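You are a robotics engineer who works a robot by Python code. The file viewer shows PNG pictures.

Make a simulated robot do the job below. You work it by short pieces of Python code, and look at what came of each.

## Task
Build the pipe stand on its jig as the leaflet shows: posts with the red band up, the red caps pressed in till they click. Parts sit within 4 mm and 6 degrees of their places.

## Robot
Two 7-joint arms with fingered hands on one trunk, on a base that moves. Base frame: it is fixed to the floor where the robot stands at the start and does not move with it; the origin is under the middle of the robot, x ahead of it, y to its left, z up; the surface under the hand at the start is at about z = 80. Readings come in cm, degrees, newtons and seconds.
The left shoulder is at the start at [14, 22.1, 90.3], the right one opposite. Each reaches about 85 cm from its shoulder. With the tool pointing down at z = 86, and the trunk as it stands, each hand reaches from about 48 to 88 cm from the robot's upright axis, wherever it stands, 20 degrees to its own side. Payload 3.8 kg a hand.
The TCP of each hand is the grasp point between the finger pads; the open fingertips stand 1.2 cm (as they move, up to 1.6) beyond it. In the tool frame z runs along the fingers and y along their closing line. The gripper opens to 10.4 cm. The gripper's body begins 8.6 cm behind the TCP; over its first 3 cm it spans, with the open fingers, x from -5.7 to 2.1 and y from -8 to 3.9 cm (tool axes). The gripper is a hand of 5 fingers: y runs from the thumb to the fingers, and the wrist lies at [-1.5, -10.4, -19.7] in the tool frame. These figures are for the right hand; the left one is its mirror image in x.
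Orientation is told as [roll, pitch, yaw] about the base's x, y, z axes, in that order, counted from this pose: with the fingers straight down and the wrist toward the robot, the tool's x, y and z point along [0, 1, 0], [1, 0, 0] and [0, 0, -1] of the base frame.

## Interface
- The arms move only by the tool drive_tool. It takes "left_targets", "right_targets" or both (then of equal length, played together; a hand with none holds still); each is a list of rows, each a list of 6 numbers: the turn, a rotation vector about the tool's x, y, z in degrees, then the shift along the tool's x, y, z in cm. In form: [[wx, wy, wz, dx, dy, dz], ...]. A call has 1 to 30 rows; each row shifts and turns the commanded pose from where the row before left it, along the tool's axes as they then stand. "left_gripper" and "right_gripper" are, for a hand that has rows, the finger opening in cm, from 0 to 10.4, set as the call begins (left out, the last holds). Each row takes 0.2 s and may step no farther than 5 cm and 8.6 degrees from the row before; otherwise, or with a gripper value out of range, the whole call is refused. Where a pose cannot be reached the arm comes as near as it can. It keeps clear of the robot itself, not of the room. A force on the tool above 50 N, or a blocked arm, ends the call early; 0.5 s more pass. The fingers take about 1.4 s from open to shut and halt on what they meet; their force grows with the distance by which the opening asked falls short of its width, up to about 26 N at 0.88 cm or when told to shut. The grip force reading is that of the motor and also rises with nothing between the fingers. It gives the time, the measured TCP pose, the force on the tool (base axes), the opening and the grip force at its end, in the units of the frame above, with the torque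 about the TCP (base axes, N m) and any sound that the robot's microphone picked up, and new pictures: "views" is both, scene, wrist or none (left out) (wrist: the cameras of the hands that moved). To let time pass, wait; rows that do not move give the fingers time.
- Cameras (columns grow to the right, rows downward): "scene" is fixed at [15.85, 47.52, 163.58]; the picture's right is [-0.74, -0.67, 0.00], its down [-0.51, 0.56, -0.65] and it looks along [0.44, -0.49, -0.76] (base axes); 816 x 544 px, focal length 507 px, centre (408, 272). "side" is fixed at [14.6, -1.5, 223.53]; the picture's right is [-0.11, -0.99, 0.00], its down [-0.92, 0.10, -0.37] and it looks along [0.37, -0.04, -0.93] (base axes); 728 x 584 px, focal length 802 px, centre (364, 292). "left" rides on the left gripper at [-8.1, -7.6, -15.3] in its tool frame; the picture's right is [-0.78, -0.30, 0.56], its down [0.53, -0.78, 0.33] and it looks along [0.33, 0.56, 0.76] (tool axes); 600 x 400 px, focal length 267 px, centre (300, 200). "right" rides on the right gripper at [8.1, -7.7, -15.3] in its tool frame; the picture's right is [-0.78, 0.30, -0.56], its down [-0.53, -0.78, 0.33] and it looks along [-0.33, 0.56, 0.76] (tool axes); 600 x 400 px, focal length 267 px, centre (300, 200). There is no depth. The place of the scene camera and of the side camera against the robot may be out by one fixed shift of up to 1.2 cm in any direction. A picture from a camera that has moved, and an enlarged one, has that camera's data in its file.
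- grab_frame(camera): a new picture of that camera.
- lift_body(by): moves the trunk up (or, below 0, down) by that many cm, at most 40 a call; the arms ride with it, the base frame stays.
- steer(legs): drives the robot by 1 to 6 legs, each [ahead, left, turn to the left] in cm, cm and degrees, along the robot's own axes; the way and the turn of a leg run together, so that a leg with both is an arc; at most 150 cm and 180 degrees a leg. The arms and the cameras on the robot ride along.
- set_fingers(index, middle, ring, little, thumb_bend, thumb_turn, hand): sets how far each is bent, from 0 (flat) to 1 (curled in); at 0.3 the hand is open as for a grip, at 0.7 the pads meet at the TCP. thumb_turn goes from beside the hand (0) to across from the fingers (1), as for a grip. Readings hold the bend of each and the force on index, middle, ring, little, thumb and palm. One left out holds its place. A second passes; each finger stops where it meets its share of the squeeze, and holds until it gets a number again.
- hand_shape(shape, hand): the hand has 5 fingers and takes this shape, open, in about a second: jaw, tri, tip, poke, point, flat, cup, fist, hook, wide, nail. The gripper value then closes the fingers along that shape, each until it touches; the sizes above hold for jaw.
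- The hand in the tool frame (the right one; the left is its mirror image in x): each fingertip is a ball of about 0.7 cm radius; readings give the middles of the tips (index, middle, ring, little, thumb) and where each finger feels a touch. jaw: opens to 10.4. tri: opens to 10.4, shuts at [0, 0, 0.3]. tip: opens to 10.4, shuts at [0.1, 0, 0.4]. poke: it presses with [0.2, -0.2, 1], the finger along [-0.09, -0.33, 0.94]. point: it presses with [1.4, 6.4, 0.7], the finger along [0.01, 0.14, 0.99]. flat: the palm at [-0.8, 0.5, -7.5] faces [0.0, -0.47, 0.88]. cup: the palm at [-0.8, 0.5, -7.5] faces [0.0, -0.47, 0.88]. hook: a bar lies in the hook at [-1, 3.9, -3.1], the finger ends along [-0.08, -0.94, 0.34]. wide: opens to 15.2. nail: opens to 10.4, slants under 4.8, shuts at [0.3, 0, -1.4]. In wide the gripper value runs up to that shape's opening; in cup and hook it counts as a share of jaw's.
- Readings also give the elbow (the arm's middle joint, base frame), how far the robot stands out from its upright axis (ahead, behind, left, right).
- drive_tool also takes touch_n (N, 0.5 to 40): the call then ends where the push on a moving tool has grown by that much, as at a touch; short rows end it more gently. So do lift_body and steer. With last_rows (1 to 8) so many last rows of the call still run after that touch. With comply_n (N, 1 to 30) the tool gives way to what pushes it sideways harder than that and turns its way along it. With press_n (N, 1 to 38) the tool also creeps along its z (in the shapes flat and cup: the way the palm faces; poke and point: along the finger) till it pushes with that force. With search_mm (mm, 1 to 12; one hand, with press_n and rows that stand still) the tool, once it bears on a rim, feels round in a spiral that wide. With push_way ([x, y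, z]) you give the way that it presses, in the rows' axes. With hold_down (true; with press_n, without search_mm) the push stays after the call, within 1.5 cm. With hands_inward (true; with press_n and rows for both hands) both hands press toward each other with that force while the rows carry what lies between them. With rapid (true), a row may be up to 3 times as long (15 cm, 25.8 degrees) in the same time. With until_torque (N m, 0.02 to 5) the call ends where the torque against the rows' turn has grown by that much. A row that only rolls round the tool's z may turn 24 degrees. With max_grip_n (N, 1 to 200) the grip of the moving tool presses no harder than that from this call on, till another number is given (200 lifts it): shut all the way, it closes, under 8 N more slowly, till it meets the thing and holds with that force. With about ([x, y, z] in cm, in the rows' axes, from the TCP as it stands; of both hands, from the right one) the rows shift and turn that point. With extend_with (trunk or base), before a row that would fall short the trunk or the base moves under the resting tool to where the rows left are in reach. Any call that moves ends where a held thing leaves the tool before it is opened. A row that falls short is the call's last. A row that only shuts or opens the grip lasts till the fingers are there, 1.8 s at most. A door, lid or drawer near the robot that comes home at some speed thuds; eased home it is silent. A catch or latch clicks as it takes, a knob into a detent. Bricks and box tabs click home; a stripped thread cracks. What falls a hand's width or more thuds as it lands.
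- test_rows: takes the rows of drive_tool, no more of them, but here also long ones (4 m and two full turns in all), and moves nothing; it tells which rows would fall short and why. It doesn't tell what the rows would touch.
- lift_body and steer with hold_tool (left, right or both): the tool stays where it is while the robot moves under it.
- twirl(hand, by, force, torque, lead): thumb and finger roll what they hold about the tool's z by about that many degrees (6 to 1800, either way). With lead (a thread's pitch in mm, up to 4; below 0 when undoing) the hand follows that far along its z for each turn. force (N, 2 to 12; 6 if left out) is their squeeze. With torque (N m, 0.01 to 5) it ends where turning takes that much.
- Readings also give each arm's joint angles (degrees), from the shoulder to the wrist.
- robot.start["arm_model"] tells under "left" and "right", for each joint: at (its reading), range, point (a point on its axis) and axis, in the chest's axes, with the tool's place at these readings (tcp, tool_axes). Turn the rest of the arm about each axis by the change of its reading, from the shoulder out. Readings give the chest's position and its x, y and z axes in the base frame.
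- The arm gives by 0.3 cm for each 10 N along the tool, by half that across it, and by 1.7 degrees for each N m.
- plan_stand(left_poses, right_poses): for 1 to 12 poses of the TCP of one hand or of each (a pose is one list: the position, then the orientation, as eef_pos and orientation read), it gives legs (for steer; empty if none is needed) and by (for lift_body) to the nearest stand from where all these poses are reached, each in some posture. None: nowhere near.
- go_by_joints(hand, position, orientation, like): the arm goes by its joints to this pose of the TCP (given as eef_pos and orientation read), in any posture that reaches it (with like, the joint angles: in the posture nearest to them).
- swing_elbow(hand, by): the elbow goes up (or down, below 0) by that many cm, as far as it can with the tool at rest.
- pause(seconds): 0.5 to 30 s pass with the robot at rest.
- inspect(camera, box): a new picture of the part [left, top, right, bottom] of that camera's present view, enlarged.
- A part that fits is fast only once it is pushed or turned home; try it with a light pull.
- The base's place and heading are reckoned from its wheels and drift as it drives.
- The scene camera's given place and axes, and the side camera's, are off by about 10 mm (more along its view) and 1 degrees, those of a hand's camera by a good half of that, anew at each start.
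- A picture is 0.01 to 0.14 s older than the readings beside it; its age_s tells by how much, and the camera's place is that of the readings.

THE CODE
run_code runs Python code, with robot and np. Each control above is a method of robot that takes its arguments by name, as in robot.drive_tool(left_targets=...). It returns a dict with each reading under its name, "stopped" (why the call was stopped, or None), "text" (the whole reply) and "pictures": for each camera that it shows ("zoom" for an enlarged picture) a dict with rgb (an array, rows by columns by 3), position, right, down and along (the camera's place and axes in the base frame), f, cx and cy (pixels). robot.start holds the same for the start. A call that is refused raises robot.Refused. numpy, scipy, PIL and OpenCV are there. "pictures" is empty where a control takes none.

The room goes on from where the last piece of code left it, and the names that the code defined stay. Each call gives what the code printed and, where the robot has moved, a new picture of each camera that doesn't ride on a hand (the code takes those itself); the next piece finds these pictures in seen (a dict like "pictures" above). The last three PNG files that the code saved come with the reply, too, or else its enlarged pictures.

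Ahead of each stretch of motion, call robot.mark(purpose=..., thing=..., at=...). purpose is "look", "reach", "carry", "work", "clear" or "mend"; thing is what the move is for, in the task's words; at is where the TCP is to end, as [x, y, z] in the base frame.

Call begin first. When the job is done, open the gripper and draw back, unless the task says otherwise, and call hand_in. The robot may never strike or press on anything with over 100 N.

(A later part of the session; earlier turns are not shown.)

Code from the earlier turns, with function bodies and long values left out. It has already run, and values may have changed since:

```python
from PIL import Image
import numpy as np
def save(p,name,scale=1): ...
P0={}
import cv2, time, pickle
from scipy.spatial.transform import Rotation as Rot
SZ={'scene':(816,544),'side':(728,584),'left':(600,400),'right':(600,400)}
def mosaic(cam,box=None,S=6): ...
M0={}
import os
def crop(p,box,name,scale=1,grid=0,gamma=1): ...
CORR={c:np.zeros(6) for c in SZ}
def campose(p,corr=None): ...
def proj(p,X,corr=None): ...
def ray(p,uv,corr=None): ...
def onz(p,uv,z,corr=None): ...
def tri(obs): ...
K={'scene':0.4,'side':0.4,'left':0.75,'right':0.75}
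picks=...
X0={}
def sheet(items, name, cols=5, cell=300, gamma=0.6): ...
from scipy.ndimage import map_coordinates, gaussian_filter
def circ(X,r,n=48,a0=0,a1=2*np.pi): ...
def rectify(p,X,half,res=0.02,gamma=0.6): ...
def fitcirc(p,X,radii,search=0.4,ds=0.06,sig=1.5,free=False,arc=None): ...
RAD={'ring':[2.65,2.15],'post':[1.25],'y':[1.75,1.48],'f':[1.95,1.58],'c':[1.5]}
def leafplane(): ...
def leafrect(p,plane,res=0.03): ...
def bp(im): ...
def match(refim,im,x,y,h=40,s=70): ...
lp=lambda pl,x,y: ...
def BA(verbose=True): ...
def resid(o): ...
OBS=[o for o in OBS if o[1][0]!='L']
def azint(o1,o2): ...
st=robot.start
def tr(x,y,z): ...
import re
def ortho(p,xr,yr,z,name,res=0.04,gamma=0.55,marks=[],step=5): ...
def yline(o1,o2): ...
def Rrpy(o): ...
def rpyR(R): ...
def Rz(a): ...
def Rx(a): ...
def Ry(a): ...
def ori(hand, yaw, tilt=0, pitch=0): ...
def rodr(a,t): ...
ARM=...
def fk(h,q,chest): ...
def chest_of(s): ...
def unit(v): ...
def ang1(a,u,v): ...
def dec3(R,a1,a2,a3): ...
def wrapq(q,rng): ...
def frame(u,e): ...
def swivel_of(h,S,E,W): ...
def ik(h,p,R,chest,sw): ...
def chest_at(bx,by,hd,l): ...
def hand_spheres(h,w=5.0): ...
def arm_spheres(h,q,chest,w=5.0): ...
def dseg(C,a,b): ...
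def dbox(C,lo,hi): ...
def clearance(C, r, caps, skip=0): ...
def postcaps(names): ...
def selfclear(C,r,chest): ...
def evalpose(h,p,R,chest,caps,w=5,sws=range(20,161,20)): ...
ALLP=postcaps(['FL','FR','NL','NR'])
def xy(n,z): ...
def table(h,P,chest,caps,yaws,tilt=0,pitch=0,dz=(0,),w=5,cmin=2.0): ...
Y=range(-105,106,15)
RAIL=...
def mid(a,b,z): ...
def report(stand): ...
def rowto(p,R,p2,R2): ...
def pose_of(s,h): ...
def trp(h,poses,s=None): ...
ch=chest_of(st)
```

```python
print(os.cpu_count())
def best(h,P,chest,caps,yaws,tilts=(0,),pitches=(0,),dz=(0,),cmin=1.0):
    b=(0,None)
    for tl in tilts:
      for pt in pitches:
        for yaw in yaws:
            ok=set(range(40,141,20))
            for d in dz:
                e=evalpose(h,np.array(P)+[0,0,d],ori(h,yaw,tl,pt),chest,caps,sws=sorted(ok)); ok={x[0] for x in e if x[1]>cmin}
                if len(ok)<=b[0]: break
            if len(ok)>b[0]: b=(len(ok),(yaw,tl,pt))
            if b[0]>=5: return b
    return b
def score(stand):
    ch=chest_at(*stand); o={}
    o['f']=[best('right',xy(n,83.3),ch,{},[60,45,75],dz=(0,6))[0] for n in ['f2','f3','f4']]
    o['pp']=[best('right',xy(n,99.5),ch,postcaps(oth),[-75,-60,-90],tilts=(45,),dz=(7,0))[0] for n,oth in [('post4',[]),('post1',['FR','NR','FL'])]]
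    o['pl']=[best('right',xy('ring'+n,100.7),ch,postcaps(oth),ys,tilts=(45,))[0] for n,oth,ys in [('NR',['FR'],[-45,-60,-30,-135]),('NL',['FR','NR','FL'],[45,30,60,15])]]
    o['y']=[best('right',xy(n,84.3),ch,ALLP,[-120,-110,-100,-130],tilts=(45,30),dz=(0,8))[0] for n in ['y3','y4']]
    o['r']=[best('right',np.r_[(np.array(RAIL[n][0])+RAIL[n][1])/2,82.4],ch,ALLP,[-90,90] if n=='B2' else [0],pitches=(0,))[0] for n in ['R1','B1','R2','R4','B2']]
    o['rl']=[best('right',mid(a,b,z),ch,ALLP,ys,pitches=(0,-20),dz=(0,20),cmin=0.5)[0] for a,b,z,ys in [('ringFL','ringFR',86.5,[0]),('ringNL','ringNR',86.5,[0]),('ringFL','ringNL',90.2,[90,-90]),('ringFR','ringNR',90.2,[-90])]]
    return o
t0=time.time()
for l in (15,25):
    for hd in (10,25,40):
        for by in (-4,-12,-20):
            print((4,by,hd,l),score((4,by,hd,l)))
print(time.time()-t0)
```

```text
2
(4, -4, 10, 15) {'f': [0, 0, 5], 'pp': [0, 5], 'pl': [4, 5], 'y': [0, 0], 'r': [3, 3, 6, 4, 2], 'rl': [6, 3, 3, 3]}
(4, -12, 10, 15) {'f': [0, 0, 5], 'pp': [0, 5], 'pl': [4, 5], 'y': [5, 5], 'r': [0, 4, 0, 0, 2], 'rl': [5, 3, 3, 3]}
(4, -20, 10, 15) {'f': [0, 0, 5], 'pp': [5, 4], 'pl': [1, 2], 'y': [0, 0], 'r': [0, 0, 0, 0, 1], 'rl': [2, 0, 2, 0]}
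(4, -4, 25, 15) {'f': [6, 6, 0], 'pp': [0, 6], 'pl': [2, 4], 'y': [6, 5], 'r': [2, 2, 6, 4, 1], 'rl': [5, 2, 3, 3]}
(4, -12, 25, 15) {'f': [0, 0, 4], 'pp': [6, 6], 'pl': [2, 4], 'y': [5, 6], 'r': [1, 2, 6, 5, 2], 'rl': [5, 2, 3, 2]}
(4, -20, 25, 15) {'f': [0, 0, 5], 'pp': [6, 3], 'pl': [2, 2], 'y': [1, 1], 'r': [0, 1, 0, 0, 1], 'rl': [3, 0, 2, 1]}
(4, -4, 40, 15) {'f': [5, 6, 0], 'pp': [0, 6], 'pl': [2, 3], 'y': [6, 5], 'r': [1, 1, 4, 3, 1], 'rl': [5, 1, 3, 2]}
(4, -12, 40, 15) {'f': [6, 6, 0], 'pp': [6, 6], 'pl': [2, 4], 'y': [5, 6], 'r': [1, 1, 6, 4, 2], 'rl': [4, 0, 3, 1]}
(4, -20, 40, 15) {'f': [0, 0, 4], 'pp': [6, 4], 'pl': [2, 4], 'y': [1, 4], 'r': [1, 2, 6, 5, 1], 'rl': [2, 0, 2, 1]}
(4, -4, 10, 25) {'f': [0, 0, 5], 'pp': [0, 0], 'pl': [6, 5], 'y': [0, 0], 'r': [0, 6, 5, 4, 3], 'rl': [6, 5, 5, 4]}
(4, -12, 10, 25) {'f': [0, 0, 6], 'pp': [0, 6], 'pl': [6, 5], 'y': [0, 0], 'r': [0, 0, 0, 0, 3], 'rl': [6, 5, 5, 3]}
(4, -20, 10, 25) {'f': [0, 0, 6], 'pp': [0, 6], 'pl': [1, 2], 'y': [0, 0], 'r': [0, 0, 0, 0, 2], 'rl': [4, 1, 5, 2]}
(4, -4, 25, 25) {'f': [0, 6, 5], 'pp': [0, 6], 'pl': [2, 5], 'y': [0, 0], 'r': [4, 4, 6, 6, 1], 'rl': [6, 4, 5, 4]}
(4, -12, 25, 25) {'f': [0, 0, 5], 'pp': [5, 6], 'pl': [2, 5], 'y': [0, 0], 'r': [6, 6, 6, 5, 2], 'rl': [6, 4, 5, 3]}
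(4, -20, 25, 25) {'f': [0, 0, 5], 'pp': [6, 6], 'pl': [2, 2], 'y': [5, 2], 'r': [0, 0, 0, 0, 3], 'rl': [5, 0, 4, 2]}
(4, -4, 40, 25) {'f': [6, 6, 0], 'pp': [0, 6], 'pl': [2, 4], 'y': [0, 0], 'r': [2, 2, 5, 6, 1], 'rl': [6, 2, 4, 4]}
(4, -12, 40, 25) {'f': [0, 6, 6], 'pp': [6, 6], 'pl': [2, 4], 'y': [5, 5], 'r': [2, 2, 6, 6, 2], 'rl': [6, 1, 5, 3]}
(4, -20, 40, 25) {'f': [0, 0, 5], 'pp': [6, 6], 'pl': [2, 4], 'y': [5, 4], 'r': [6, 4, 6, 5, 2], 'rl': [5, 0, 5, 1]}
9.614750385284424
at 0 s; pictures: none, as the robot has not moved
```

```python
def ballsil(p,X,r,n=20):
    t,_=ray(p,(0,0)); d=unit(X-t); a=unit(np.cross(d,[0,0,1])); b=np.cross(d,a); th=np.linspace(0,2*np.pi,n,endpoint=False)
    return proj(p,X+r*(np.outer(np.cos(th),a)+np.outer(np.sin(th),b)))
def tips(s,h):
    p,R=pose_of(s,h); return p+np.array(s[h+'_fingertips'])@R.T
it=[]
for h,c,ks in [('right','right',[0,2,4]),('left','left',[0,2,4]),('right','scene',[0,4]),('left','scene',[1,4]),('right','side',[0]),('left','side',[4])]:
    T=tips(st,h); p=M0[c]
    for k in ks:
        d=np.dot(T[k]-p['position'],p['along']); it.append((p,proj(p,T[k]),p['f']*2.8/d,[ballsil(p,X,0.7) for X in T],h+' '+c+str(k)))
sheet(it,'a.png',cols=4,cell=380)
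```

```text
at 0 s; pictures: a.png
```

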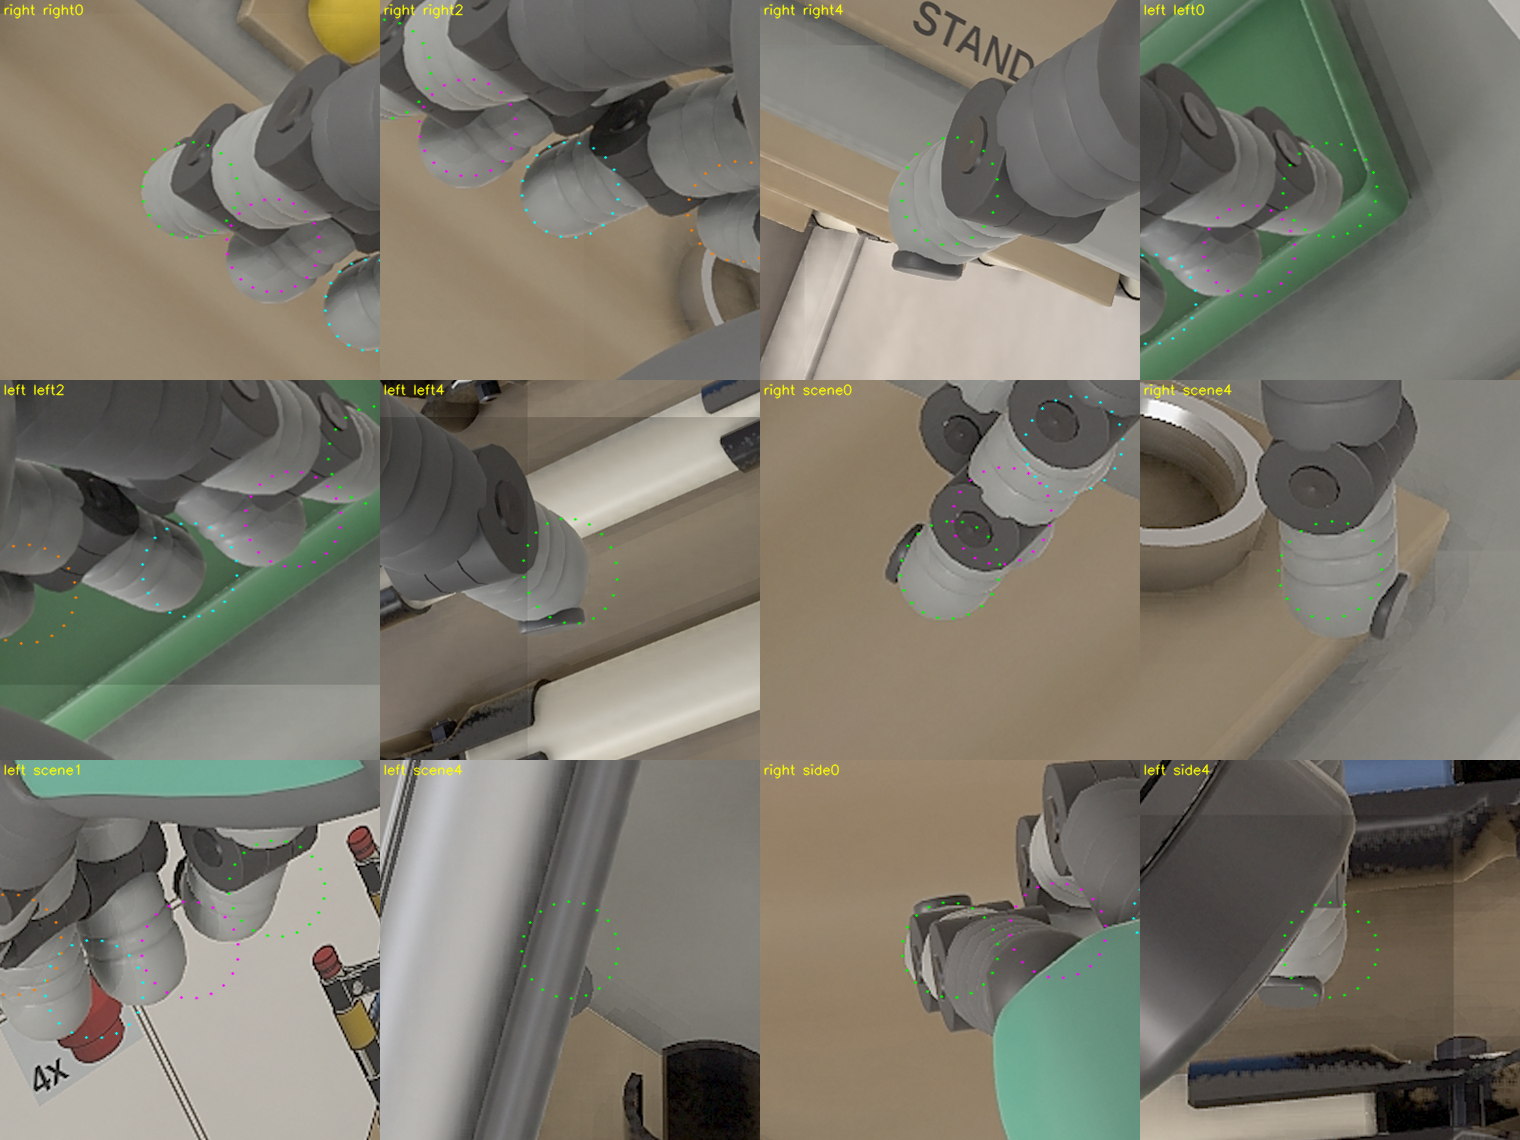

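```python
FIX=[]
for h,c,k,off,sg in [('right','right',0,(0,0),0.05),('right','right',2,(0,0),0.05),('left','left',0,(-33,-1),0.06),('left','left',2,(-32,-4),0.06),('right','scene',0,(0,0),0.1),('left','scene',0,(-45,4),0.1),('right','side',0,(0,0),0.12)]:
    X=tips(st,h)[k]; p=M0[c]; d=np.dot(X-p['position'],p['along']); ppc=p['f']/d
    FIX.append((p,X,proj(p,X)+np.array(off)/67.9*ppc,sg*ppc))
EXTRA=[lambda C,X: np.concatenate([(proj(p,X_,C[p['cam']])-uv)/s_ for p,X_,uv,s_ in FIX])]
s=BA(); print(EXTRA[0](CORR,None))
print(np.linalg.norm(X0['ringFL']-X0['ringFR']),np.linalg.norm(X0['ringFL']-X0['ringNL']))
```

```text
scene [ 0.64 -0.1  -0.11] [0.46 0.25 2.52] sd [0.12 0.14 0.12] [0.24 0.19 0.2 ]
side [ 0.29 -0.13  0.06] [0.24 0.11 1.31] sd [0.18 0.11 0.14] [0.25 0.42 0.3 ]
left [-0.27 -0.12  0.18] [ 0.28 -0.17 -0.27] sd [0.23 0.15 0.15] [0.08 0.1  0.1 ]
right [-0.16  0.48 -0.52] [-0.18  0.12  0.4 ] sd [0.19 0.16 0.14] [0.08 0.08 0.12]
scene 44 rms px 0.23 max 0.8 post1 
side 60 rms px 0.24 max 1.4 c1 
right 28 rms px 0.25 max 0.7 post2 (array([-0.  ,  0.01, -0.01]), array([-0.,  0.,  0.]))
left 26 rms px 0.39 max 1.8 c1 (array([-0.  , -0.01,  0.01]), array([-0.01, -0.  , -0.  ]))
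c1 [61.99 -2.64 82.97] [0.11 0.06 0.14]
c2 [56.89 -1.63 82.97] [0.1  0.06 0.14]
c3 [65.99 36.68 82.97] [0.16 0.14 0.14]
f1 [72.57 35.07 83.89] [0.17 0.14 0.15]
f2 [64.72 30.33 83.89] [0.15 0.12 0.15]
f3 [50.13 34.59 83.89] [0.14 0.13 0.15]
f4 [43.75 -0.23 83.89] [0.08 0.07 0.15]
post1 [ 89.75 -40.28 101.86] [0.19 0.14 0.15]
post2 [ 89.73 -47.28 101.86] [0.2  0.15 0.15]
post3 [ 89.72 -54.27 101.86] [0.21 0.17 0.15]
post4 [ 89.71 -61.27 101.86] [0.22 0.19 0.15]
ringFL [ 68.31 -24.05  83.13] [0.14 0.08 0.15]
ringFR [ 68.21 -54.07  83.13] [0.18 0.16 0.15]
ringNL [ 47.3  -23.99  83.13] [0.09 0.08 0.15]
ringNR [ 47.21 -54.01  83.13] [0.15 0.15 0.15]
y1 [ 81.01 -41.19  85.82] [0.19 0.13 0.16]
y2 [ 80.97 -50.81  85.81] [0.2  0.16 0.16]
y3 [ 81.7  -60.5   85.81] [0.22 0.19 0.16]
y4 [ 86.14 -59.6   85.81] [0.23 0.19 0.16]
[-0.3  -0.23  0.31  0.24  0.26 -0.3   0.03  0.36 -0.48  0.05  0.49 -0.01 -0.11 -0.28]
30.012937158698147 21.009663614071275
at 0 s; pictures: none, as the robot has not moved
```

```python
def edgescore(p,P3,nrm3,sig=1.0):
    uv=proj(p,P3); n=proj(p,P3+0.01*nrm3)-uv; n/=np.linalg.norm(n,axis=1,keepdims=True)
    l,t=np.maximum(uv.min(0).astype(int)-15,0); r_,b=uv.max(0).astype(int)+15
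    im=255*(p['rgb'][t:b,l:r_]/255.)**0.6; v=0
    for k in range(3):
        a=map_coordinates(im[...,k],[(uv+n*sig)[:,1]-0.5-t,(uv+n*sig)[:,0]-0.5-l],order=1); b_=map_coordinates(im[...,k],[(uv-n*sig)[:,1]-0.5-t,(uv-n*sig)[:,0]-0.5-l],order=1); v=v+(a-b_)**2
    return np.mean(v**0.25)
def scanz(p,X,r,zs,half=60):
    a=np.arctan2(*(campose(p)[1]-X)[1::-1]); S=[]
    for z in zs:
        C=np.r_[X[:2],z]; P3=circ(C,r,40,a-np.radians(half),a+np.radians(half)); S.append(edgescore(p,P3,P3-C))
    S=np.array(S); i=[k for k in range(1,len(S)-1) if S[k]>S[k-1] and S[k]>=S[k+1]]; i=sorted(i,key=lambda k:-S[k])[:4]
    return [(round(float(zs[k]),2),round(float(S[k]),1)) for k in i]
for n,k in [('ringNL','ring'),('f2','f'),('y1','y'),('post1','post'),('c2','c')]:
    for c in ['scene','side']:
        f=fitcirc(M0[c],X0[n],RAD[k] if k!='y' else [1.8,1.54],search=0.1,free=True); print(n,c,f['C'],f['r'])
p=M0['scene']
print('ring',scanz(p,X0['ringNL'],2.62,np.arange(81,83,0.02)))
print('foot',scanz(p,X0['f2'],1.9,np.arange(80,83,0.02)),scanz(p,X0['f3'],1.9,np.arange(80,83,0.02)))
print('sleeve',scanz(p,X0['y1'],1.8,np.arange(80,85,0.02)))
print('cap head',scanz(p,X0['c2'],1.5,np.arange(80,83,0.02)),'plug',scanz(p,X0['c2'],1.2,np.arange(80,82,0.02)))
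print('holder',scanz(M0['side'],X0['post2'],1.4,np.arange(80,86,0.02)),scanz(M0['side'],X0['post2'],2.2,np.arange(80,86,0.02)))
for n in picks:
    if n not in [o[1] for o in OBS]:
        X,e=tri([(M0[c],np.array(uv)/K[c]) for c,uv in picks[n].items()]); X0[n]=X; print(n,X)
X0['c4']=fitcirc(M0['side'],onz(M0['side'],np.array((278,818))/0.4,82.97),[1.48])['C']; print(X0['c4'])
it=[]
for n,c in [('c2','right'),('c2','scene'),('post1','right'),('f4','right')]:
    p=M0[c]; X=X0[n].copy(); 
    if n=='post1': X[2]=82
    d=np.dot(X-p['position'],p['along']); it.append((p,proj(p,X-[0,0,0.7]),p['f']*3/d,[],n+' '+c))
sheet(it,'a.png',cols=4,cell=380)
```

```text
ringNL scene [ 47.31 -24.    83.13] [2.6  2.09]
ringNL side [ 47.3  -23.99  83.13] [2.6  2.09]
f2 scene [64.73 30.32 83.89] [1.89 1.54]
f2 side [64.72 30.32 83.89] [1.89 1.53]
y1 scene [ 81.   -41.19  85.82] [1.8  1.54]
y1 side [ 81.01 -41.19  85.82] [1.79 1.54]
post1 scene [ 89.76 -40.27 101.86] [1.18]
post1 side [ 89.77 -40.3  101.86] [1.28]
c2 scene [56.87 -1.61 82.97] [1.48]
c2 side [56.91 -1.65 82.97] [1.48]
ring [(81.96, 4.6), (82.08, 2.9), (82.44, 2.7), (81.84, 2.5)]
foot [(80.98, 8.8), (80.66, 2.9), (81.44, 2.6), (81.32, 2.2)] [(80.98, 9.0), (81.44, 3.0), (80.64, 2.7), (80.52, 2.5)]
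sleeve [(80.82, 6.5), (80.72, 4.9), (81.04, 3.2), (80.98, 3.1)]
cap head [(81.98, 5.0), (81.56, 3.7), (80.68, 3.1), (81.16, 2.4)] plug [(81.14, 5.2), (81.56, 3.9), (81.42, 3.2), (80.76, 2.5)]
holder [(82.62, 6.3), (83.02, 4.7), (83.32, 3.8), (83.54, 3.3)] [(84.36, 3.8), (84.0, 3.6), (84.82, 3.4), (83.14, 3.4)]
leafTL [ 93.59   7.73 106.32]
leafTR [ 92.96 -34.25 106.32]
leafBL [78.71  7.79 80.24]
leafBR [ 78.04 -34.04  80.52]
jigFL [ 73.19 -19.61  81.7 ]
jigNL [ 42.35 -19.4   82.02]
matFR [ 75.91 -10.28  80.8 ]
matFL [76.2  38.62 80.48]
tabFL [98.87 43.63 79.73]
tabNR [ 38.71 -67.28  80.44]
trayFL [97.09 41.14 83.93]
trayFR [96.94 15.47 83.87]
trayNR [83.81 15.52 83.85]
trayNL [83.7  40.94 84.4 ]
[47.99 24.72 82.97]
at 0 s; pictures: a.png
```

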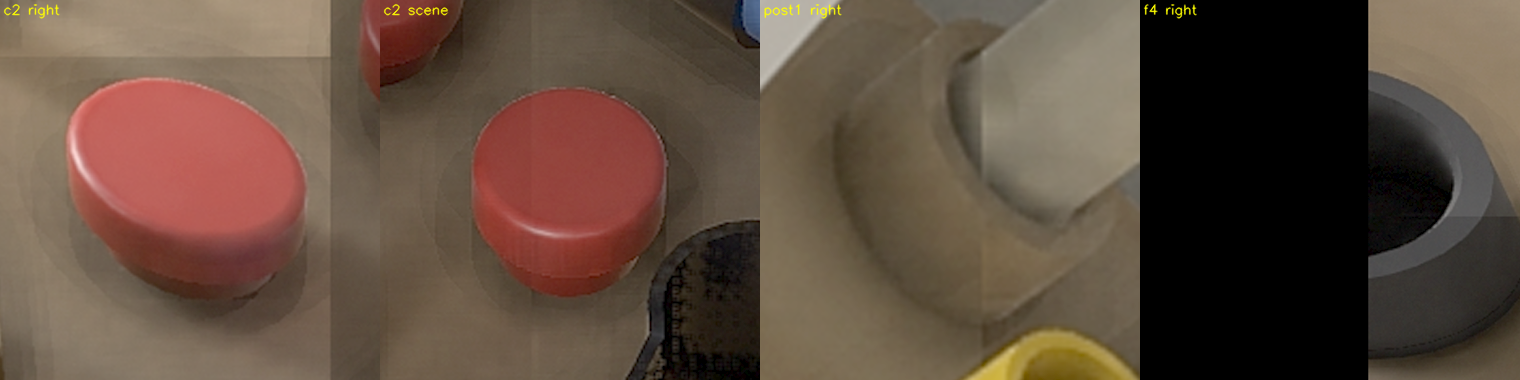

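```python
RAIL={'R1':((73.3,24.9),(70.25,-5.2)),'B1':((65.3,23.3),(65.1,2.2)),'R2':((59.2,34.1),(58.9,4.0)),'R3':((52.2,29.7),(52.1,-0.4)),'R4':((43.1,36.0),(43.3,5.8)),'B2':((64.7,-7.2),(43.6,-7.1))}
ALLP=postcaps(['FL','FR','NL','NR'])
ch=chest_at(0,0,0,15)
for h,n in [('left','f1'),('left','ringNL'),('right','f4'),('right','ringNR'),('right','ringFR')]: print(h,n,table(h,xy(n,83.5),ch,{},Y,dz=(0,8)))
for hd in (25,30,35):
    for by in (-6,-8,-10,-12):
        a=score((3.5,by,hd,15)); b=score((3.5,by,hd,27)); c=score((3.5,by,hd,20))
        print(hd,by,'15:',a['f'][:2],a['pp'],a['y'],' 20:',c['f'][:2],c['pp'],c['pl'],c['y'],c['r'],c['rl'],' 27:',b['pl'],b['r'],b['rl'])
```

```text
left f1 -30:40-120 -15:40-120 0:40-120 15:40-120 30:40-120 45:40-120 60:40-120 75:40-140
left ringNL -105:40-120 -90:40-120 -75:40-140 -60:40-140 -45:40-120 -30:40-120 -15:60-120 0:80-100
right f4 -90:140-140 -75:120-140 -60:120-140 -45:120-140 -30:100-140 -15:100-140 0:80-140 15:60-140 30:40-140 45:40-140 60:40-120 75:40-120 90:40-120 105:40-120
right ringNR -105:100-140 -90:80-140 -75:60-140 -60:40-140 -45:40-140 -30:40-140 -15:40-140 0:40-140 15:40-120 30:40-120
right ringFR -75:40-120 -60:40-140 -45:40-140 -30:40-140 -15:40-140 0:40-140
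25 -6 15: [6, 6] [0, 6] [6, 5]  20: [6, 6] [0, 6] [2, 4] [6, 6] [2, 2, 6, 6, 1] [6, 2, 4, 3]  27: [3, 5] [6, 6, 6, 6, 1] [6, 4, 5, 4]
25 -8 15: [6, 6] [6, 6] [6, 5]  20: [0, 6] [0, 6] [2, 5] [6, 6] [2, 2, 6, 6, 1] [6, 2, 4, 3]  27: [2, 5] [6, 6, 6, 6, 2] [6, 4, 5, 4]
25 -10 15: [0, 6] [6, 6] [5, 6]  20: [0, 4] [6, 6] [2, 5] [6, 6] [2, 2, 6, 6, 2] [6, 3, 4, 3]  27: [2, 5] [6, 6, 6, 5, 2] [6, 4, 5, 4]
25 -12 15: [0, 4] [6, 6] [5, 6]  20: [0, 0] [6, 6] [2, 5] [6, 5] [2, 2, 6, 5, 2] [6, 3, 5, 3]  27: [2, 5] [0, 6, 6, 5, 2] [6, 4, 5, 4]
30 -6 15: [6, 6] [0, 6] [6, 6]  20: [6, 6] [0, 6] [2, 4] [6, 6] [1, 2, 5, 5, 1] [6, 2, 3, 3]  27: [2, 5] [4, 3, 6, 6, 0] [6, 3, 5, 4]
30 -8 15: [6, 6] [6, 6] [6, 6]  20: [6, 6] [6, 6] [2, 4] [6, 6] [2, 2, 6, 6, 1] [6, 2, 3, 2]  27: [2, 5] [6, 4, 6, 6, 2] [6, 4, 5, 4]
30 -10 15: [6, 6] [6, 6] [6, 5]  20: [0, 6] [6, 6] [2, 4] [5, 6] [2, 2, 6, 6, 2] [6, 2, 4, 2]  27: [2, 5] [6, 6, 6, 6, 2] [6, 4, 5, 4]
30 -12 15: [6, 6] [6, 5] [5, 5]  20: [0, 5] [6, 6] [2, 4] [5, 6] [2, 2, 6, 6, 2] [6, 2, 4, 2]  27: [2, 5] [6, 6, 6, 6, 2] [6, 4, 5, 4]
35 -6 15: [6, 6] [6, 6] [6, 6]  20: [6, 6] [6, 6] [2, 4] [5, 5] [1, 1, 4, 4, 1] [5, 0, 3, 2]  27: [2, 4] [2, 2, 6, 6, 1] [6, 2, 5, 4]
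35 -8 15: [6, 6] [6, 6] [6, 5]  20: [6, 6] [6, 6] [2, 4] [5, 6] [1, 1, 4, 5, 1] [5, 0, 3, 2]  27: [2, 5] [2, 2, 6, 6, 2] [6, 3, 5, 4]
35 -10 15: [6, 6] [6, 6] [5, 6]  20: [6, 6] [6, 6] [2, 4] [5, 6] [1, 2, 4, 5, 2] [5, 0, 3, 2]  27: [2, 5] [3, 3, 6, 6, 2] [6, 3, 5, 4]
35 -12 15: [6, 6] [6, 6] [5, 6]  20: [0, 6] [6, 6] [2, 4] [5, 6] [2, 2, 6, 6, 2] [5, 0, 4, 2]  27: [2, 5] [3, 3, 6, 6, 2] [6, 3, 5, 4]
at 0 s; pictures: none, as the robot has not moved
```

```python
LOG=[]
def upd(r):
    global S
    S=dict(S); S.update({k:v for k,v in r.items() if k not in('pictures',)}); LOG.append({k:v for k,v in r.items() if k!='pictures'}); return r
S=dict(robot.start)
robot.mark(purpose='reach',thing='black foot',at=[72.6,35.1,83.5])
r=upd(robot.lift_body(by=15,hold_tool='both')); print(r['text'])
r=upd(robot.hand_shape(shape='tri',hand='left'))
r=upd(robot.hand_shape(shape='tri',hand='right')); print(r['text'])
```

```text
t: 2.9
left_eef_pos: [60.22, 7.84, 106.93]
left_orientation: [0.1, 0.2, 0.0]
left_wrist_force: [-0.4, -0.1, 0.7]
left_ft_torque: [-0.01, 0.01, -0.01]
left_width: 10.36
left_grasp_force: 0.2
left_shape: jaw
left_bend: [0.3, 0.3, 0.3, 0.3, 0.3, 0.97]
left_finger forces: [0.0, 0.0, 0.1, 0.1, 0.0, 0.1]
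left_fingertips: [[-0.65, 5.79, 0.29], [1.04, 5.85, 0.4], [2.78, 5.93, 0.04], [4.24, 5.7, -1.92], [-0.03, -5.92, 0.18]]
left_joint angles: [105.9, 29.1, -65.9, 89.9, 61.5, -95.8, 53.2]
left_elbow: [33.67, 34.03, 112.29]
right_eef_pos: [41.11, -25.84, 104.84]
right_orientation: [0.0, 0.2, -0.1]
right_wrist_force: [-0.3, -0.4, 0.2]
right_ft_torque: [0.0, -0.05, 0.01]
right_width: 10.36
right_grasp_force: 0.1
right_shape: jaw
right_bend: [0.3, 0.3, 0.3, 0.3, 0.3, 0.97]
right_finger forces: [0.0, 0.0, 0.0, 0.0, 0.0, 0.1]
right_fingertips: [[0.65, 5.78, 0.33], [-0.99, 5.91, 0.35], [-2.78, 5.86, 0.03], [-4.25, 5.69, -1.91], [0.04, -5.89, 0.14]]
right_joint angles: [26.1, 106.2, 15.1, 136.0, 94.7, -73.5, 50.6]
right_elbow: [7.57, -49.88, 118.53]
trunk travel left (down, up): [-17.5, 28.1]
robot x, y, heading: [-0.04, 0.2, 0.0]
stands out: [67.8, 31.6, 41.6, 57.6]
chest position: [3.02, -0.03, 109.87]
chest axes: [[0.9784, 0.0, -0.2065], [0.0, 1.0, 0.0001], [0.2065, -0.0001, 0.9784]]
t: 4.7
left_eef_pos: [60.27, 7.71, 107.11]
left_orientation: [0.0, 0.2, 0.0]
left_wrist_force: [-0.3, -0.6, -0.7]
left_ft_torque: [-0.03, -0.02, 0.02]
left_width: 10.21
left_grasp_force: 0.1
left_shape: tri
left_bend: [0.31, 0.3, 0.95, 0.96, 0.3, 0.97]
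left_finger forces: [0.0, 0.1, 0.1, 0.0, 0.1, 0.0]
left_fingertips: [[-0.85, 5.77, 0.29], [0.88, 5.94, 0.44], [2.5, -0.71, -5.53], [3.72, -0.76, -6.17], [0.01, -5.98, 0.31]]
left_joint angles: [106.0, 29.1, -65.8, 89.9, 61.5, -95.9, 53.2]
left_elbow: [33.52, 34.21, 112.18]
right_eef_pos: [41.16, -25.86, 104.91]
right_orientation: [0.0, 0.1, -0.1]
right_wrist_force: [-0.1, 0.4, -0.1]
right_ft_torque: [-0.02, 0.0, 0.01]
right_width: 10.2
right_grasp_force: 0.0
right_shape: tri
right_bend: [0.31, 0.3, 0.93, 0.92, 0.3, 0.97]
right_finger forces: [0.0, 0.0, 0.0, 0.1, 0.0, 0.0]
right_fingertips: [[0.95, 5.81, 0.3], [-0.95, 5.89, 0.35], [-2.47, -0.76, -5.2], [-3.71, -0.96, -5.6], [0.04, -5.89, 0.14]]
right_joint angles: [26.2, 106.2, 15.2, 135.9, 94.7, -73.6, 50.6]
right_elbow: [7.57, -49.88, 118.53]
trunk travel left (down, up): [-17.5, 28.1]
robot x, y, heading: [-0.04, 0.2, 0.0]
stands out: [67.8, 31.6, 41.6, 57.6]
chest position: [3.05, -0.03, 109.87]
chest axes: [[0.9784, 0.0, -0.2068], [0.0, 1.0, 0.0001], [0.2068, -0.0001, 0.9784]]
at 5 s; pictures: scene, side
```

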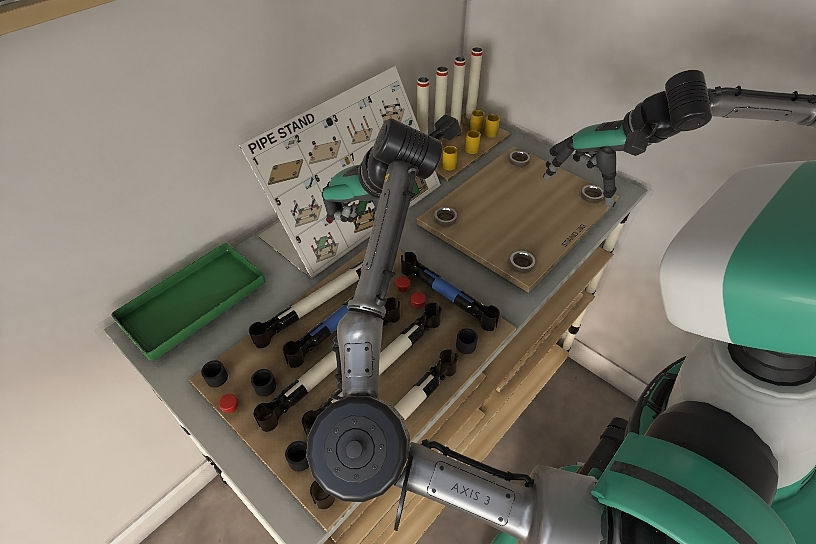

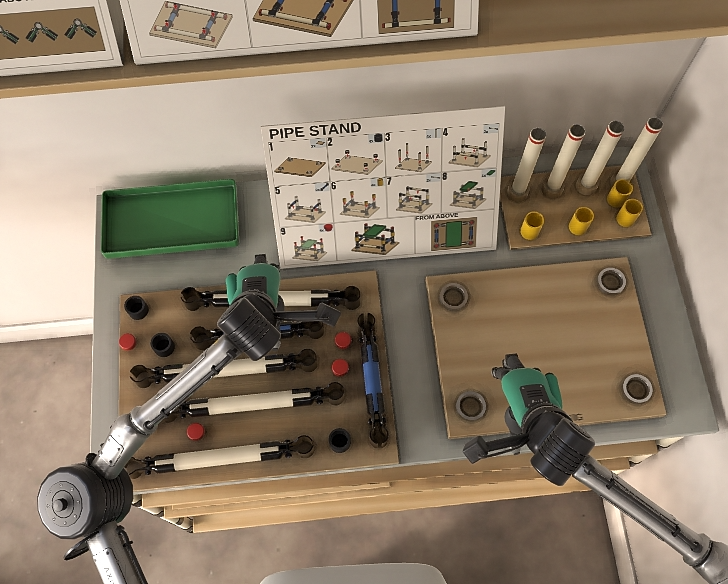

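```python
from scipy.spatial.transform import Slerp
def chest_at(bx,by,hd,l):
    th=max(0,27.6-1.047*l); t=np.array([-2.8+28.7*np.sin(np.radians(th)),0,66.7+l+28.7*np.cos(np.radians(th))])
    return Rz(hd)@Ry(th),Rz(hd)@t+np.array([bx,by,0])
DR=[np.eye(3),np.zeros(3)]   # odometry frame -> true room frame
def pose(h,s=None):
    p,R=pose_of(s or S,h); return DR[0]@p+DR[1],DR[0]@R
def chest_now():
    Rc,t=chest_of(S); U,_,Vt=np.linalg.svd(Rc); return DR[0]@U@Vt,DR[0]@t+DR[1]
def swivel(h):
    p,R,pts,axs=fk(h,S[h+'_joint angles'],chest_now()); return swivel_of(h,pts[1],pts[3],pts[5])
CMD={h:pose(h) for h in ARM}
def path(start,wps,vmax=4.0,wmax=7.0,acc=1.4,rad=4.0,vend=0.5):
    P=[np.array(start[0],float)]+[np.array(w[0],float) for w in wps]; Rs=[start[1]]
    for w in wps: Rs.append(Rs[-1] if w[1] is None else w[1])
    n=len(P); rots=Rot.from_matrix(np.array(Rs))
    L=[max(np.linalg.norm(P[i+1]-P[i]),np.degrees((rots[i].inv()*rots[i+1]).magnitude())*vmax/wmax,1e-4) for i in range(n-1)]
    u=np.r_[0,np.cumsum(L)]; sl=Slerp(u,rots); P=np.array(P)
    us=np.linspace(0,u[-1],max(40,int(u[-1]*8)))
    lin=lambda x:np.stack([np.interp(x,u,P[:,k]) for k in range(3)],-1)
    Q=lin(us); RR=sl(us); RRq=RR.as_quat()
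    for i in range(1,n-1):
        rr=wps[i-1][2] if len(wps[i-1])>2 else rad
        rr=min(rr,L[i-1]*0.5,L[i]*0.5)
        m=(us>u[i]-rr)&(us<u[i]+rr)
        if not m.any(): continue
        t=((us[m]-u[i]+rr)/(2*rr))[:,None]
        Q[m]=(1-t)**2*lin(u[i]-rr)+2*t*(1-t)*P[i]+t**2*lin(u[i]+rr)
        a=(rots[i].inv()*sl([u[i]-rr])[0]).as_rotvec(); b=(rots[i].inv()*sl([min(u[i]+rr,u[-1])])[0]).as_rotvec()
        RRq[m]=(rots[i]*Rot.from_rotvec((1-t)**2*a+t**2*b)).as_quat()
    RR=Rot.from_quat(RRq)
    ds=np.maximum(np.maximum(np.linalg.norm(np.diff(Q,axis=0),axis=1),np.degrees((RR[:-1].inv()*RR[1:]).magnitude())*vmax/wmax),1e-7); s=np.r_[0,np.cumsum(ds)]
    sm=(s[1:]+s[:-1])/2; v=np.minimum(vmax,np.minimum(np.sqrt(0.6**2+2*acc*sm),np.sqrt(vend**2+2*acc*0.8*(s[-1]-sm))))
    T=np.r_[0,np.cumsum(ds/v)]; N=max(1,int(np.ceil(T[-1]))); uu=np.interp(np.linspace(0,T[-1],N+1)[1:],T,us)
    Pq=np.stack([np.interp(uu,us,Q[:,k]) for k in range(3)],-1); Rq=Slerp(us,RR)(np.clip(uu,0,us[-1])).as_matrix()
    return list(zip(Pq,Rq))
def rows_of(start,poses):
    p,R=start; out=[]
    for p2,R2 in poses: out.append(rowto(p,R,p2,R2)); p,R=p2,R2
    return out
OBST={}
def check(h,poses,w=5,dsw=(-25,0,25),held=None,caps=None):
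    ch=chest_now(); sw0=swivel(h); out=[]
    for d in dsw:
        worst=(99,);jm=(99,)
        for i,(p,R) in enumerate(poses):
            s_=ik(h,p,R,ch,sw0+d)
            if s_ is None: jm=(-99,i); continue
            C,r=arm_spheres(h,s_[0],ch,w); c=clearance(C,r,OBST if caps is None else caps,skip=13)
            if c[0]<worst[0]: worst=(round(float(c[0]),1),c[1],'sph%d'%c[2],'row%d'%i)
            if s_[1]<jm[0]: jm=(round(s_[1]),i)
        out.append('sw%d %s jm%s'%(sw0+d,worst,jm))
    return ' | '.join(out)
def test(h,poses):
    return robot.test_rows(**{h+'_targets':rows_of(CMD[h],poses)[:30]})['text'].split('\n')[0]
def brief(h,r=None):
    p,R=pose(h); e=np.degrees(Rot.from_matrix(R@CMD[h][1].T).as_rotvec())
    print('t%.1f'%S['t'],h,'p',p,'rpy',rpyR(R),'err',p-CMD[h][0],e,'F',S[h+'_wrist_force'],'w',S[h+'_width'],'g',S[h+'_grasp_force'],'ff',S[h+'_finger forces'],'sw %.0f'%swivel(h),'elb',S[h+'_elbow'],'lift',S['trunk travel left (down, up)'][0])
    if r is not None:
        if r.get('stopped'): print('   STOPPED:',r['stopped'])
        for l in r['text'].split('\n'):
            if not re.match(r'(t:|left_|right_|trunk travel|robot x|stands out|chest )',l): print('   >',l)
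def run(h,poses,grip=None,quiet=False,**kw):
    for k in range(0,len(poses),30):
        seg=poses[k:k+30]; a={h+'_targets':rows_of(CMD[h],seg)}
        if grip is not None and k==0: a[h+'_gripper']=float(grip)
        r=upd(robot.drive_tool(**a,**kw))
        if r.get('stopped') or any(x in kw for x in('press_n','comply_n')): CMD[h]=pose(h)
        else: CMD[h]=seg[-1]
        if r.get('stopped'): break
    if not quiet: brief(h,r)
    return r
def go(h,wps,grip=None,pk={},**kw): return run(h,path(CMD[h],wps,**pk),grip,**kw)
def mark(purpose,thing,at): robot.mark(purpose=purpose,thing=thing,at=[round(float(v),1) for v in at])
def fixpic(z,c):
    z=dict(z); z['cam']=c
    if c in('left','right'):
        z['position']=DR[0]@np.array(z['position'])+DR[1]
        for k in('right','down','along'): z[k]=DR[0]@np.array(z[k])
    return z
def frame_(c): return fixpic(robot.grab_frame(camera=c)['pictures'][c],c)
def look(c,X,half,base=None):
    b=base or (P0[c] if c in('scene','side') else frame_(c)); W,H=SZ[c]
    R,t=campose(b); Y=(np.asarray(X)-t)@R
    if Y[2]<2: return None
    uv=proj(b,X); hp=b['f']*half/Y[2]*np.linalg.norm(Y)/Y[2]; hh=max(hp,H/12); hw=hh*W/H
    if not(0<uv[0]<W and 0<uv[1]<H): return None
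    hh=min(hh,H/2);hw=min(hw,W/2); x0=np.clip(uv[0]-hw,0,W-2*hw); y0=np.clip(uv[1]-hh,0,H-2*hh)
    return fixpic(robot.inspect(camera=c,box=[float(x0),float(y0),float(x0+2*hw),float(y0+2*hh)])['pictures']['zoom'],c)
print(swivel('left'),swivel('right'))
Rl=ori('left',20); tgt=xy('f1',83.4)
pp=path(CMD['left'],[(tgt+[0,0,11],Rl,6),(tgt+[0,0,4],Rl)]); print(len(pp),check('left',pp),test('left',pp))
Rr=ori('right',30); tgt=xy('f4',83.4)
pp=path(CMD['right'],[(tgt+[0,0,11],Rr,6),(tgt+[0,0,4],Rr)]); print(len(pp),check('right',pp),test('right',pp))
```

```text
74.4864678213125 99.0088604389024
13 sw49 (9.0, 'table', 'sph0', 'row0') jm(7, 0) | sw74 (9.0, 'table', 'sph0', 'row0') jm(20, 0) | sw99 (9.0, 'table', 'sph0', 'row0') jm(35, 0) every row is in reach
11 sw74 (9.0, 'table', 'sph0', 'row0') jm(6, 2) | sw99 (9.0, 'table', 'sph0', 'row0') jm(6, 2) | sw124 (9.0, 'table', 'sph0', 'row0') jm(6, 2) every row is in reach
at 5 s; pictures: scene, side
```

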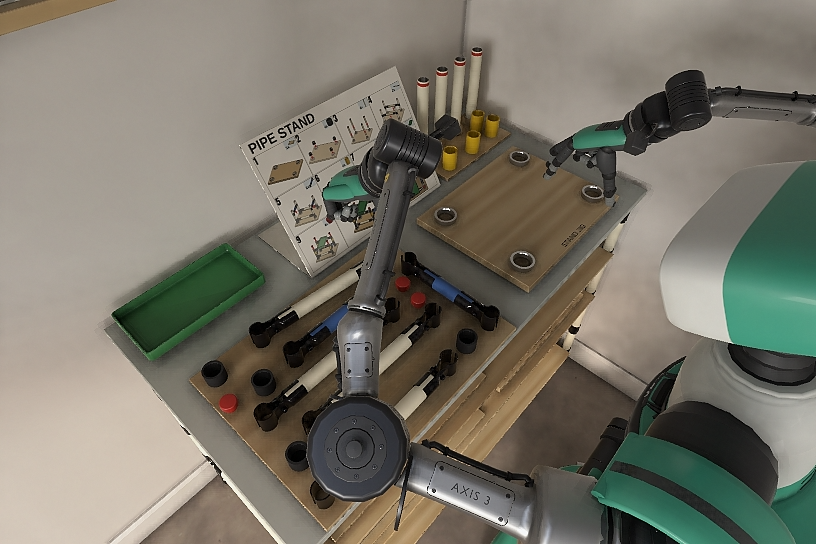

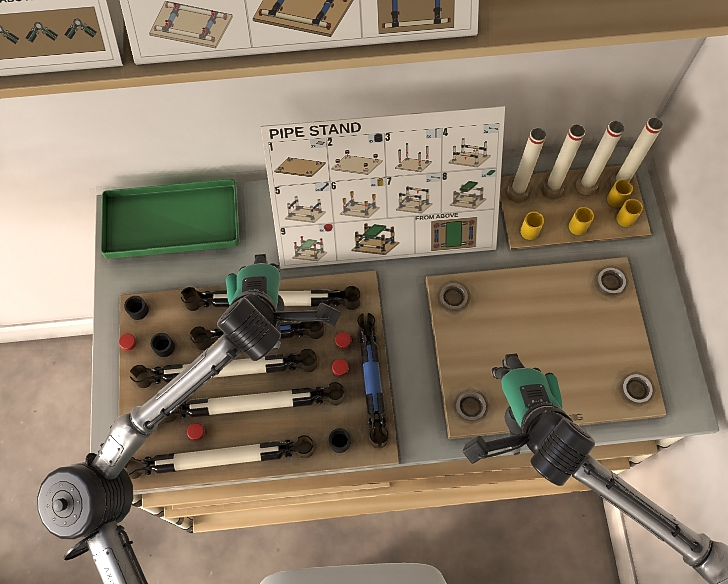

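```python
def retime(start,poses,N):
    P=np.array([start[0]]+[p for p,R in poses]); Rs=Rot.from_matrix(np.array([start[1]]+[R for p,R in poses])); u=np.arange(len(P)); uu=np.linspace(0,len(P)-1,N+1)[1:]
    return list(zip(np.stack([np.interp(uu,u,P[:,k]) for k in range(3)],-1),Slerp(u,Rs)(uu).as_matrix()))
def run2(pl_,pr_,gl=None,gr=None,**kw):
    N=max(len(pl_),len(pr_)); pl_=retime(CMD['left'],pl_,N); pr_=retime(CMD['right'],pr_,N)
    for k in range(0,N,30):
        a=dict(left_targets=rows_of(CMD['left'],pl_[k:k+30]),right_targets=rows_of(CMD['right'],pr_[k:k+30]))
        if gl is not None and k==0: a['left_gripper']=float(gl)
        if gr is not None and k==0: a['right_gripper']=float(gr)
        r=upd(robot.drive_tool(**a,**kw))
        for h,pp in(('left',pl_),('right',pr_)): CMD[h]=pose(h) if r.get('stopped') else pp[k:k+30][-1]
        if r.get('stopped'): break
    brief('left'); brief('right',r); return r
tl=xy('f1',83.4); trr=xy('f4',83.4)
mark('reach','black feet',tl)
r=run2(path(CMD['left'],[(tl+[0,0,11],Rl,6),(tl+[0,0,3.5],Rl)]),path(CMD['right'],[(trr+[0,0,11],Rr,6),(trr+[0,0,3.5],Rr)]),5.4,5.4)
print(S['left_fingertips'],S['right_fingertips'])
bl=frame_('left'); br=frame_('right')
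Image.fromarray(np.hstack([bl['rgb'],br['rgb']])).resize((1800,600)).save('a.png')
```

```text
t7.9 left p [72.47 35.16 86.88] rpy [ 0.2  0.  20. ] err [-0.1   0.09 -0.02] [0.19 0.07 0.  ] F [0.1, -0.8, -0.2] w 5.31 g 0.1 ff [0.0, 0.1, 0.1, 0.0, 0.1, 0.0] sw 75 elb [29.86, 39.67, 104.43] lift -17.5
t7.9 right p [43.6  -0.29 86.97] rpy [ 0.  -0.2 30.3] err [-0.15 -0.06  0.07] [ 0.1  -0.17  0.3 ] F [0.1, 0.8, 0.3] w 5.31 g 0.0 ff [0.0, 0.0, 0.0, 0.0, 0.0, 0.0] sw 117 elb [30.19, -36.47, 119.91] lift -17.5
   > left joints allow a turn about the tool's z of: [60.0, -50.0]
   > right joints allow a turn about the tool's z of: [20.0, -30.0]
[[-0.9, 3.4, 0.45], [0.91, 3.44, 0.47], [2.5, -0.71, -5.53], [3.7, -0.76, -6.27], [-0.02, -3.49, 0.32]] [[0.88, 3.41, 0.39], [-0.86, 3.37, 0.48], [-2.5, -0.68, -5.46], [-3.7, -0.78, -6.07], [0.05, -3.5, 0.29]]
at 8 s; pictures: scene, side, a.png
```

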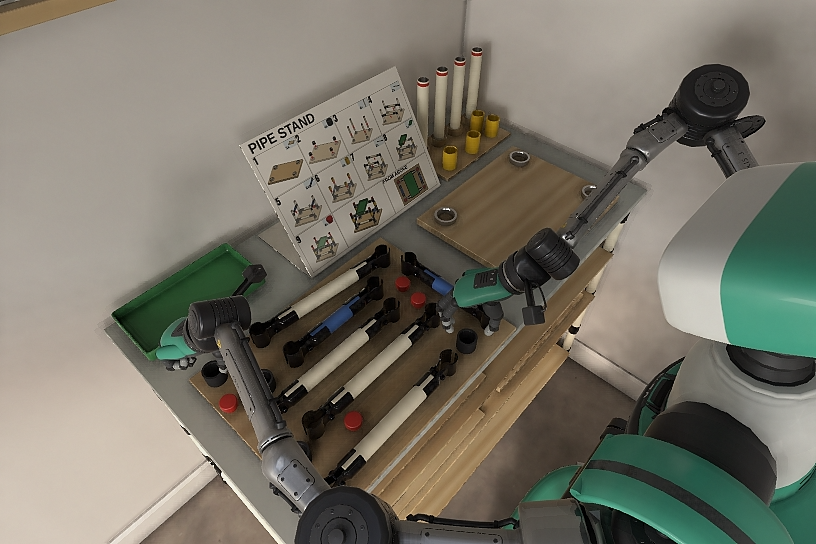

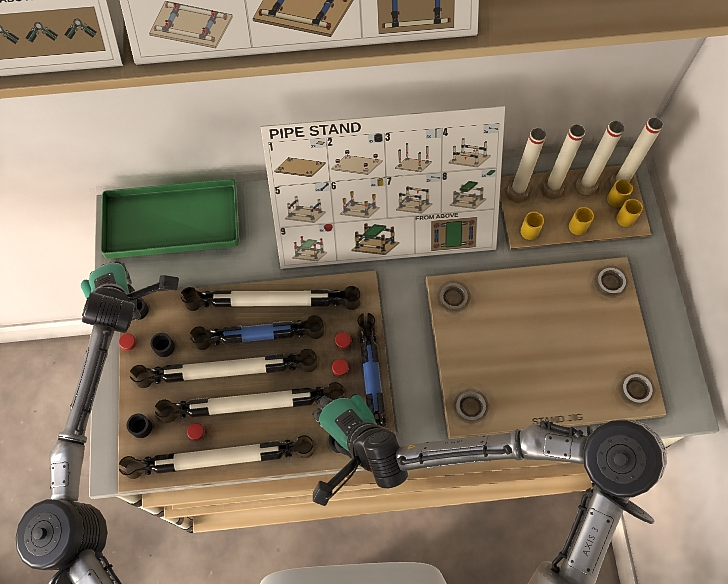

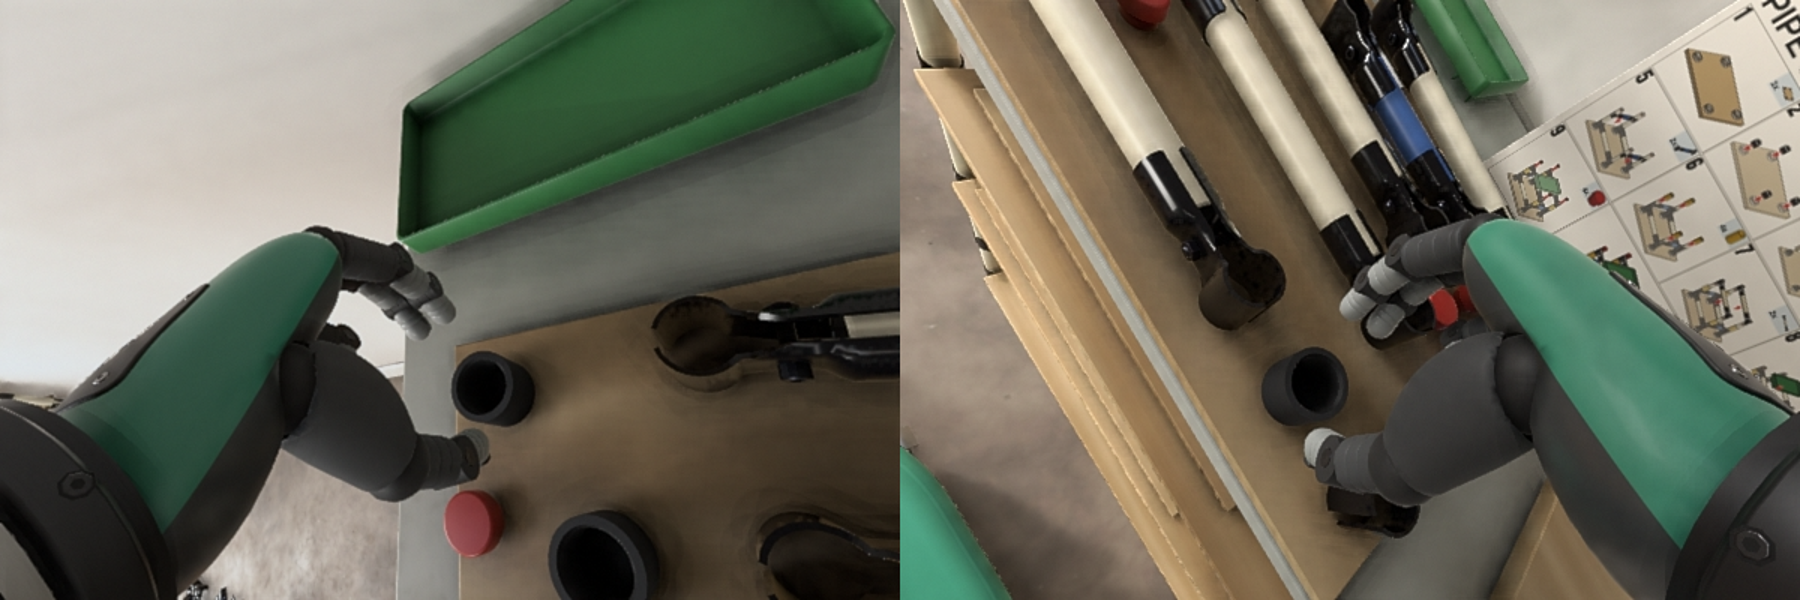

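```python
RAD={'ring':[2.6,2.09],'post':[1.23],'y':[1.8,1.54],'f':[1.89,1.54],'c':[1.48]}
def kind(n): return 'ring' if n.startswith('ring') else 'post' if n.startswith('post') else n[0]
def pseudo(b):
    p={k:b[k] for k in['position','right','down','along','cam']}; p.update(f=1600.,cx=0.,cy=0.); return p
def topseudo(z,uv): return (np.asarray(uv)-[z['cx'],z['cy']])*1600./z['f']
def survey(c,b,names,search=0.4,add=True):
    ps=pseudo(b); it=[]; out=[]
    for n in names:
        z=look(c,X0[n],max(RAD[kind(n)])+0.9,b)
        if z is None: print(n,'not in view'); continue
        f=fitcirc(z,X0[n],RAD[kind(n)],search=search,ds=0.03); print(c,n,'off',f['C']-X0[n],f['r'],round(f['score'],1))
        out.append((ps,n,topseudo(z,f['uv']),2.0 if n[0] in 'cp' else 1.2))
        it.append((z,f['uv'],z['f']*(max(RAD[kind(n)])+0.8)/np.dot(X0[n]-z['position'],z['along']),[proj(z,circ(f['C'],r_,24)) for r_ in f['r']],c+' '+n))
    return out,it
def leafobs(b,box=None,S_=3):
    m=fixpic(mosaic(b['cam'],box,S=S_),b['cam']); return m
o1,i1=survey('left',bl,['f1','f2','c3']); o2,i2=survey('right',br,['f4'])
sheet(i1+i2,'a.png',cols=4,cell=350)
M1=mosaic('side',[110,270,400,490])
ortho(M1,[38,78],[-12,42],84.4,'b.png')
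Mr=mosaic('right',[390,0,600,266],S=3)
```

```text
left f1 off [ 0.05 -0.15  0.  ] [1.87 1.53] 4.0
left f2 off [ 0.13 -0.08  0.  ] [1.84 1.5 ] 2.9
left c3 off [ 0.11 -0.14  0.  ] [1.44] 2.9
right f4 off [0.04 0.01 0.  ] [1.89 1.54] 3.3
at 8 s; pictures: a.png, b.png
```

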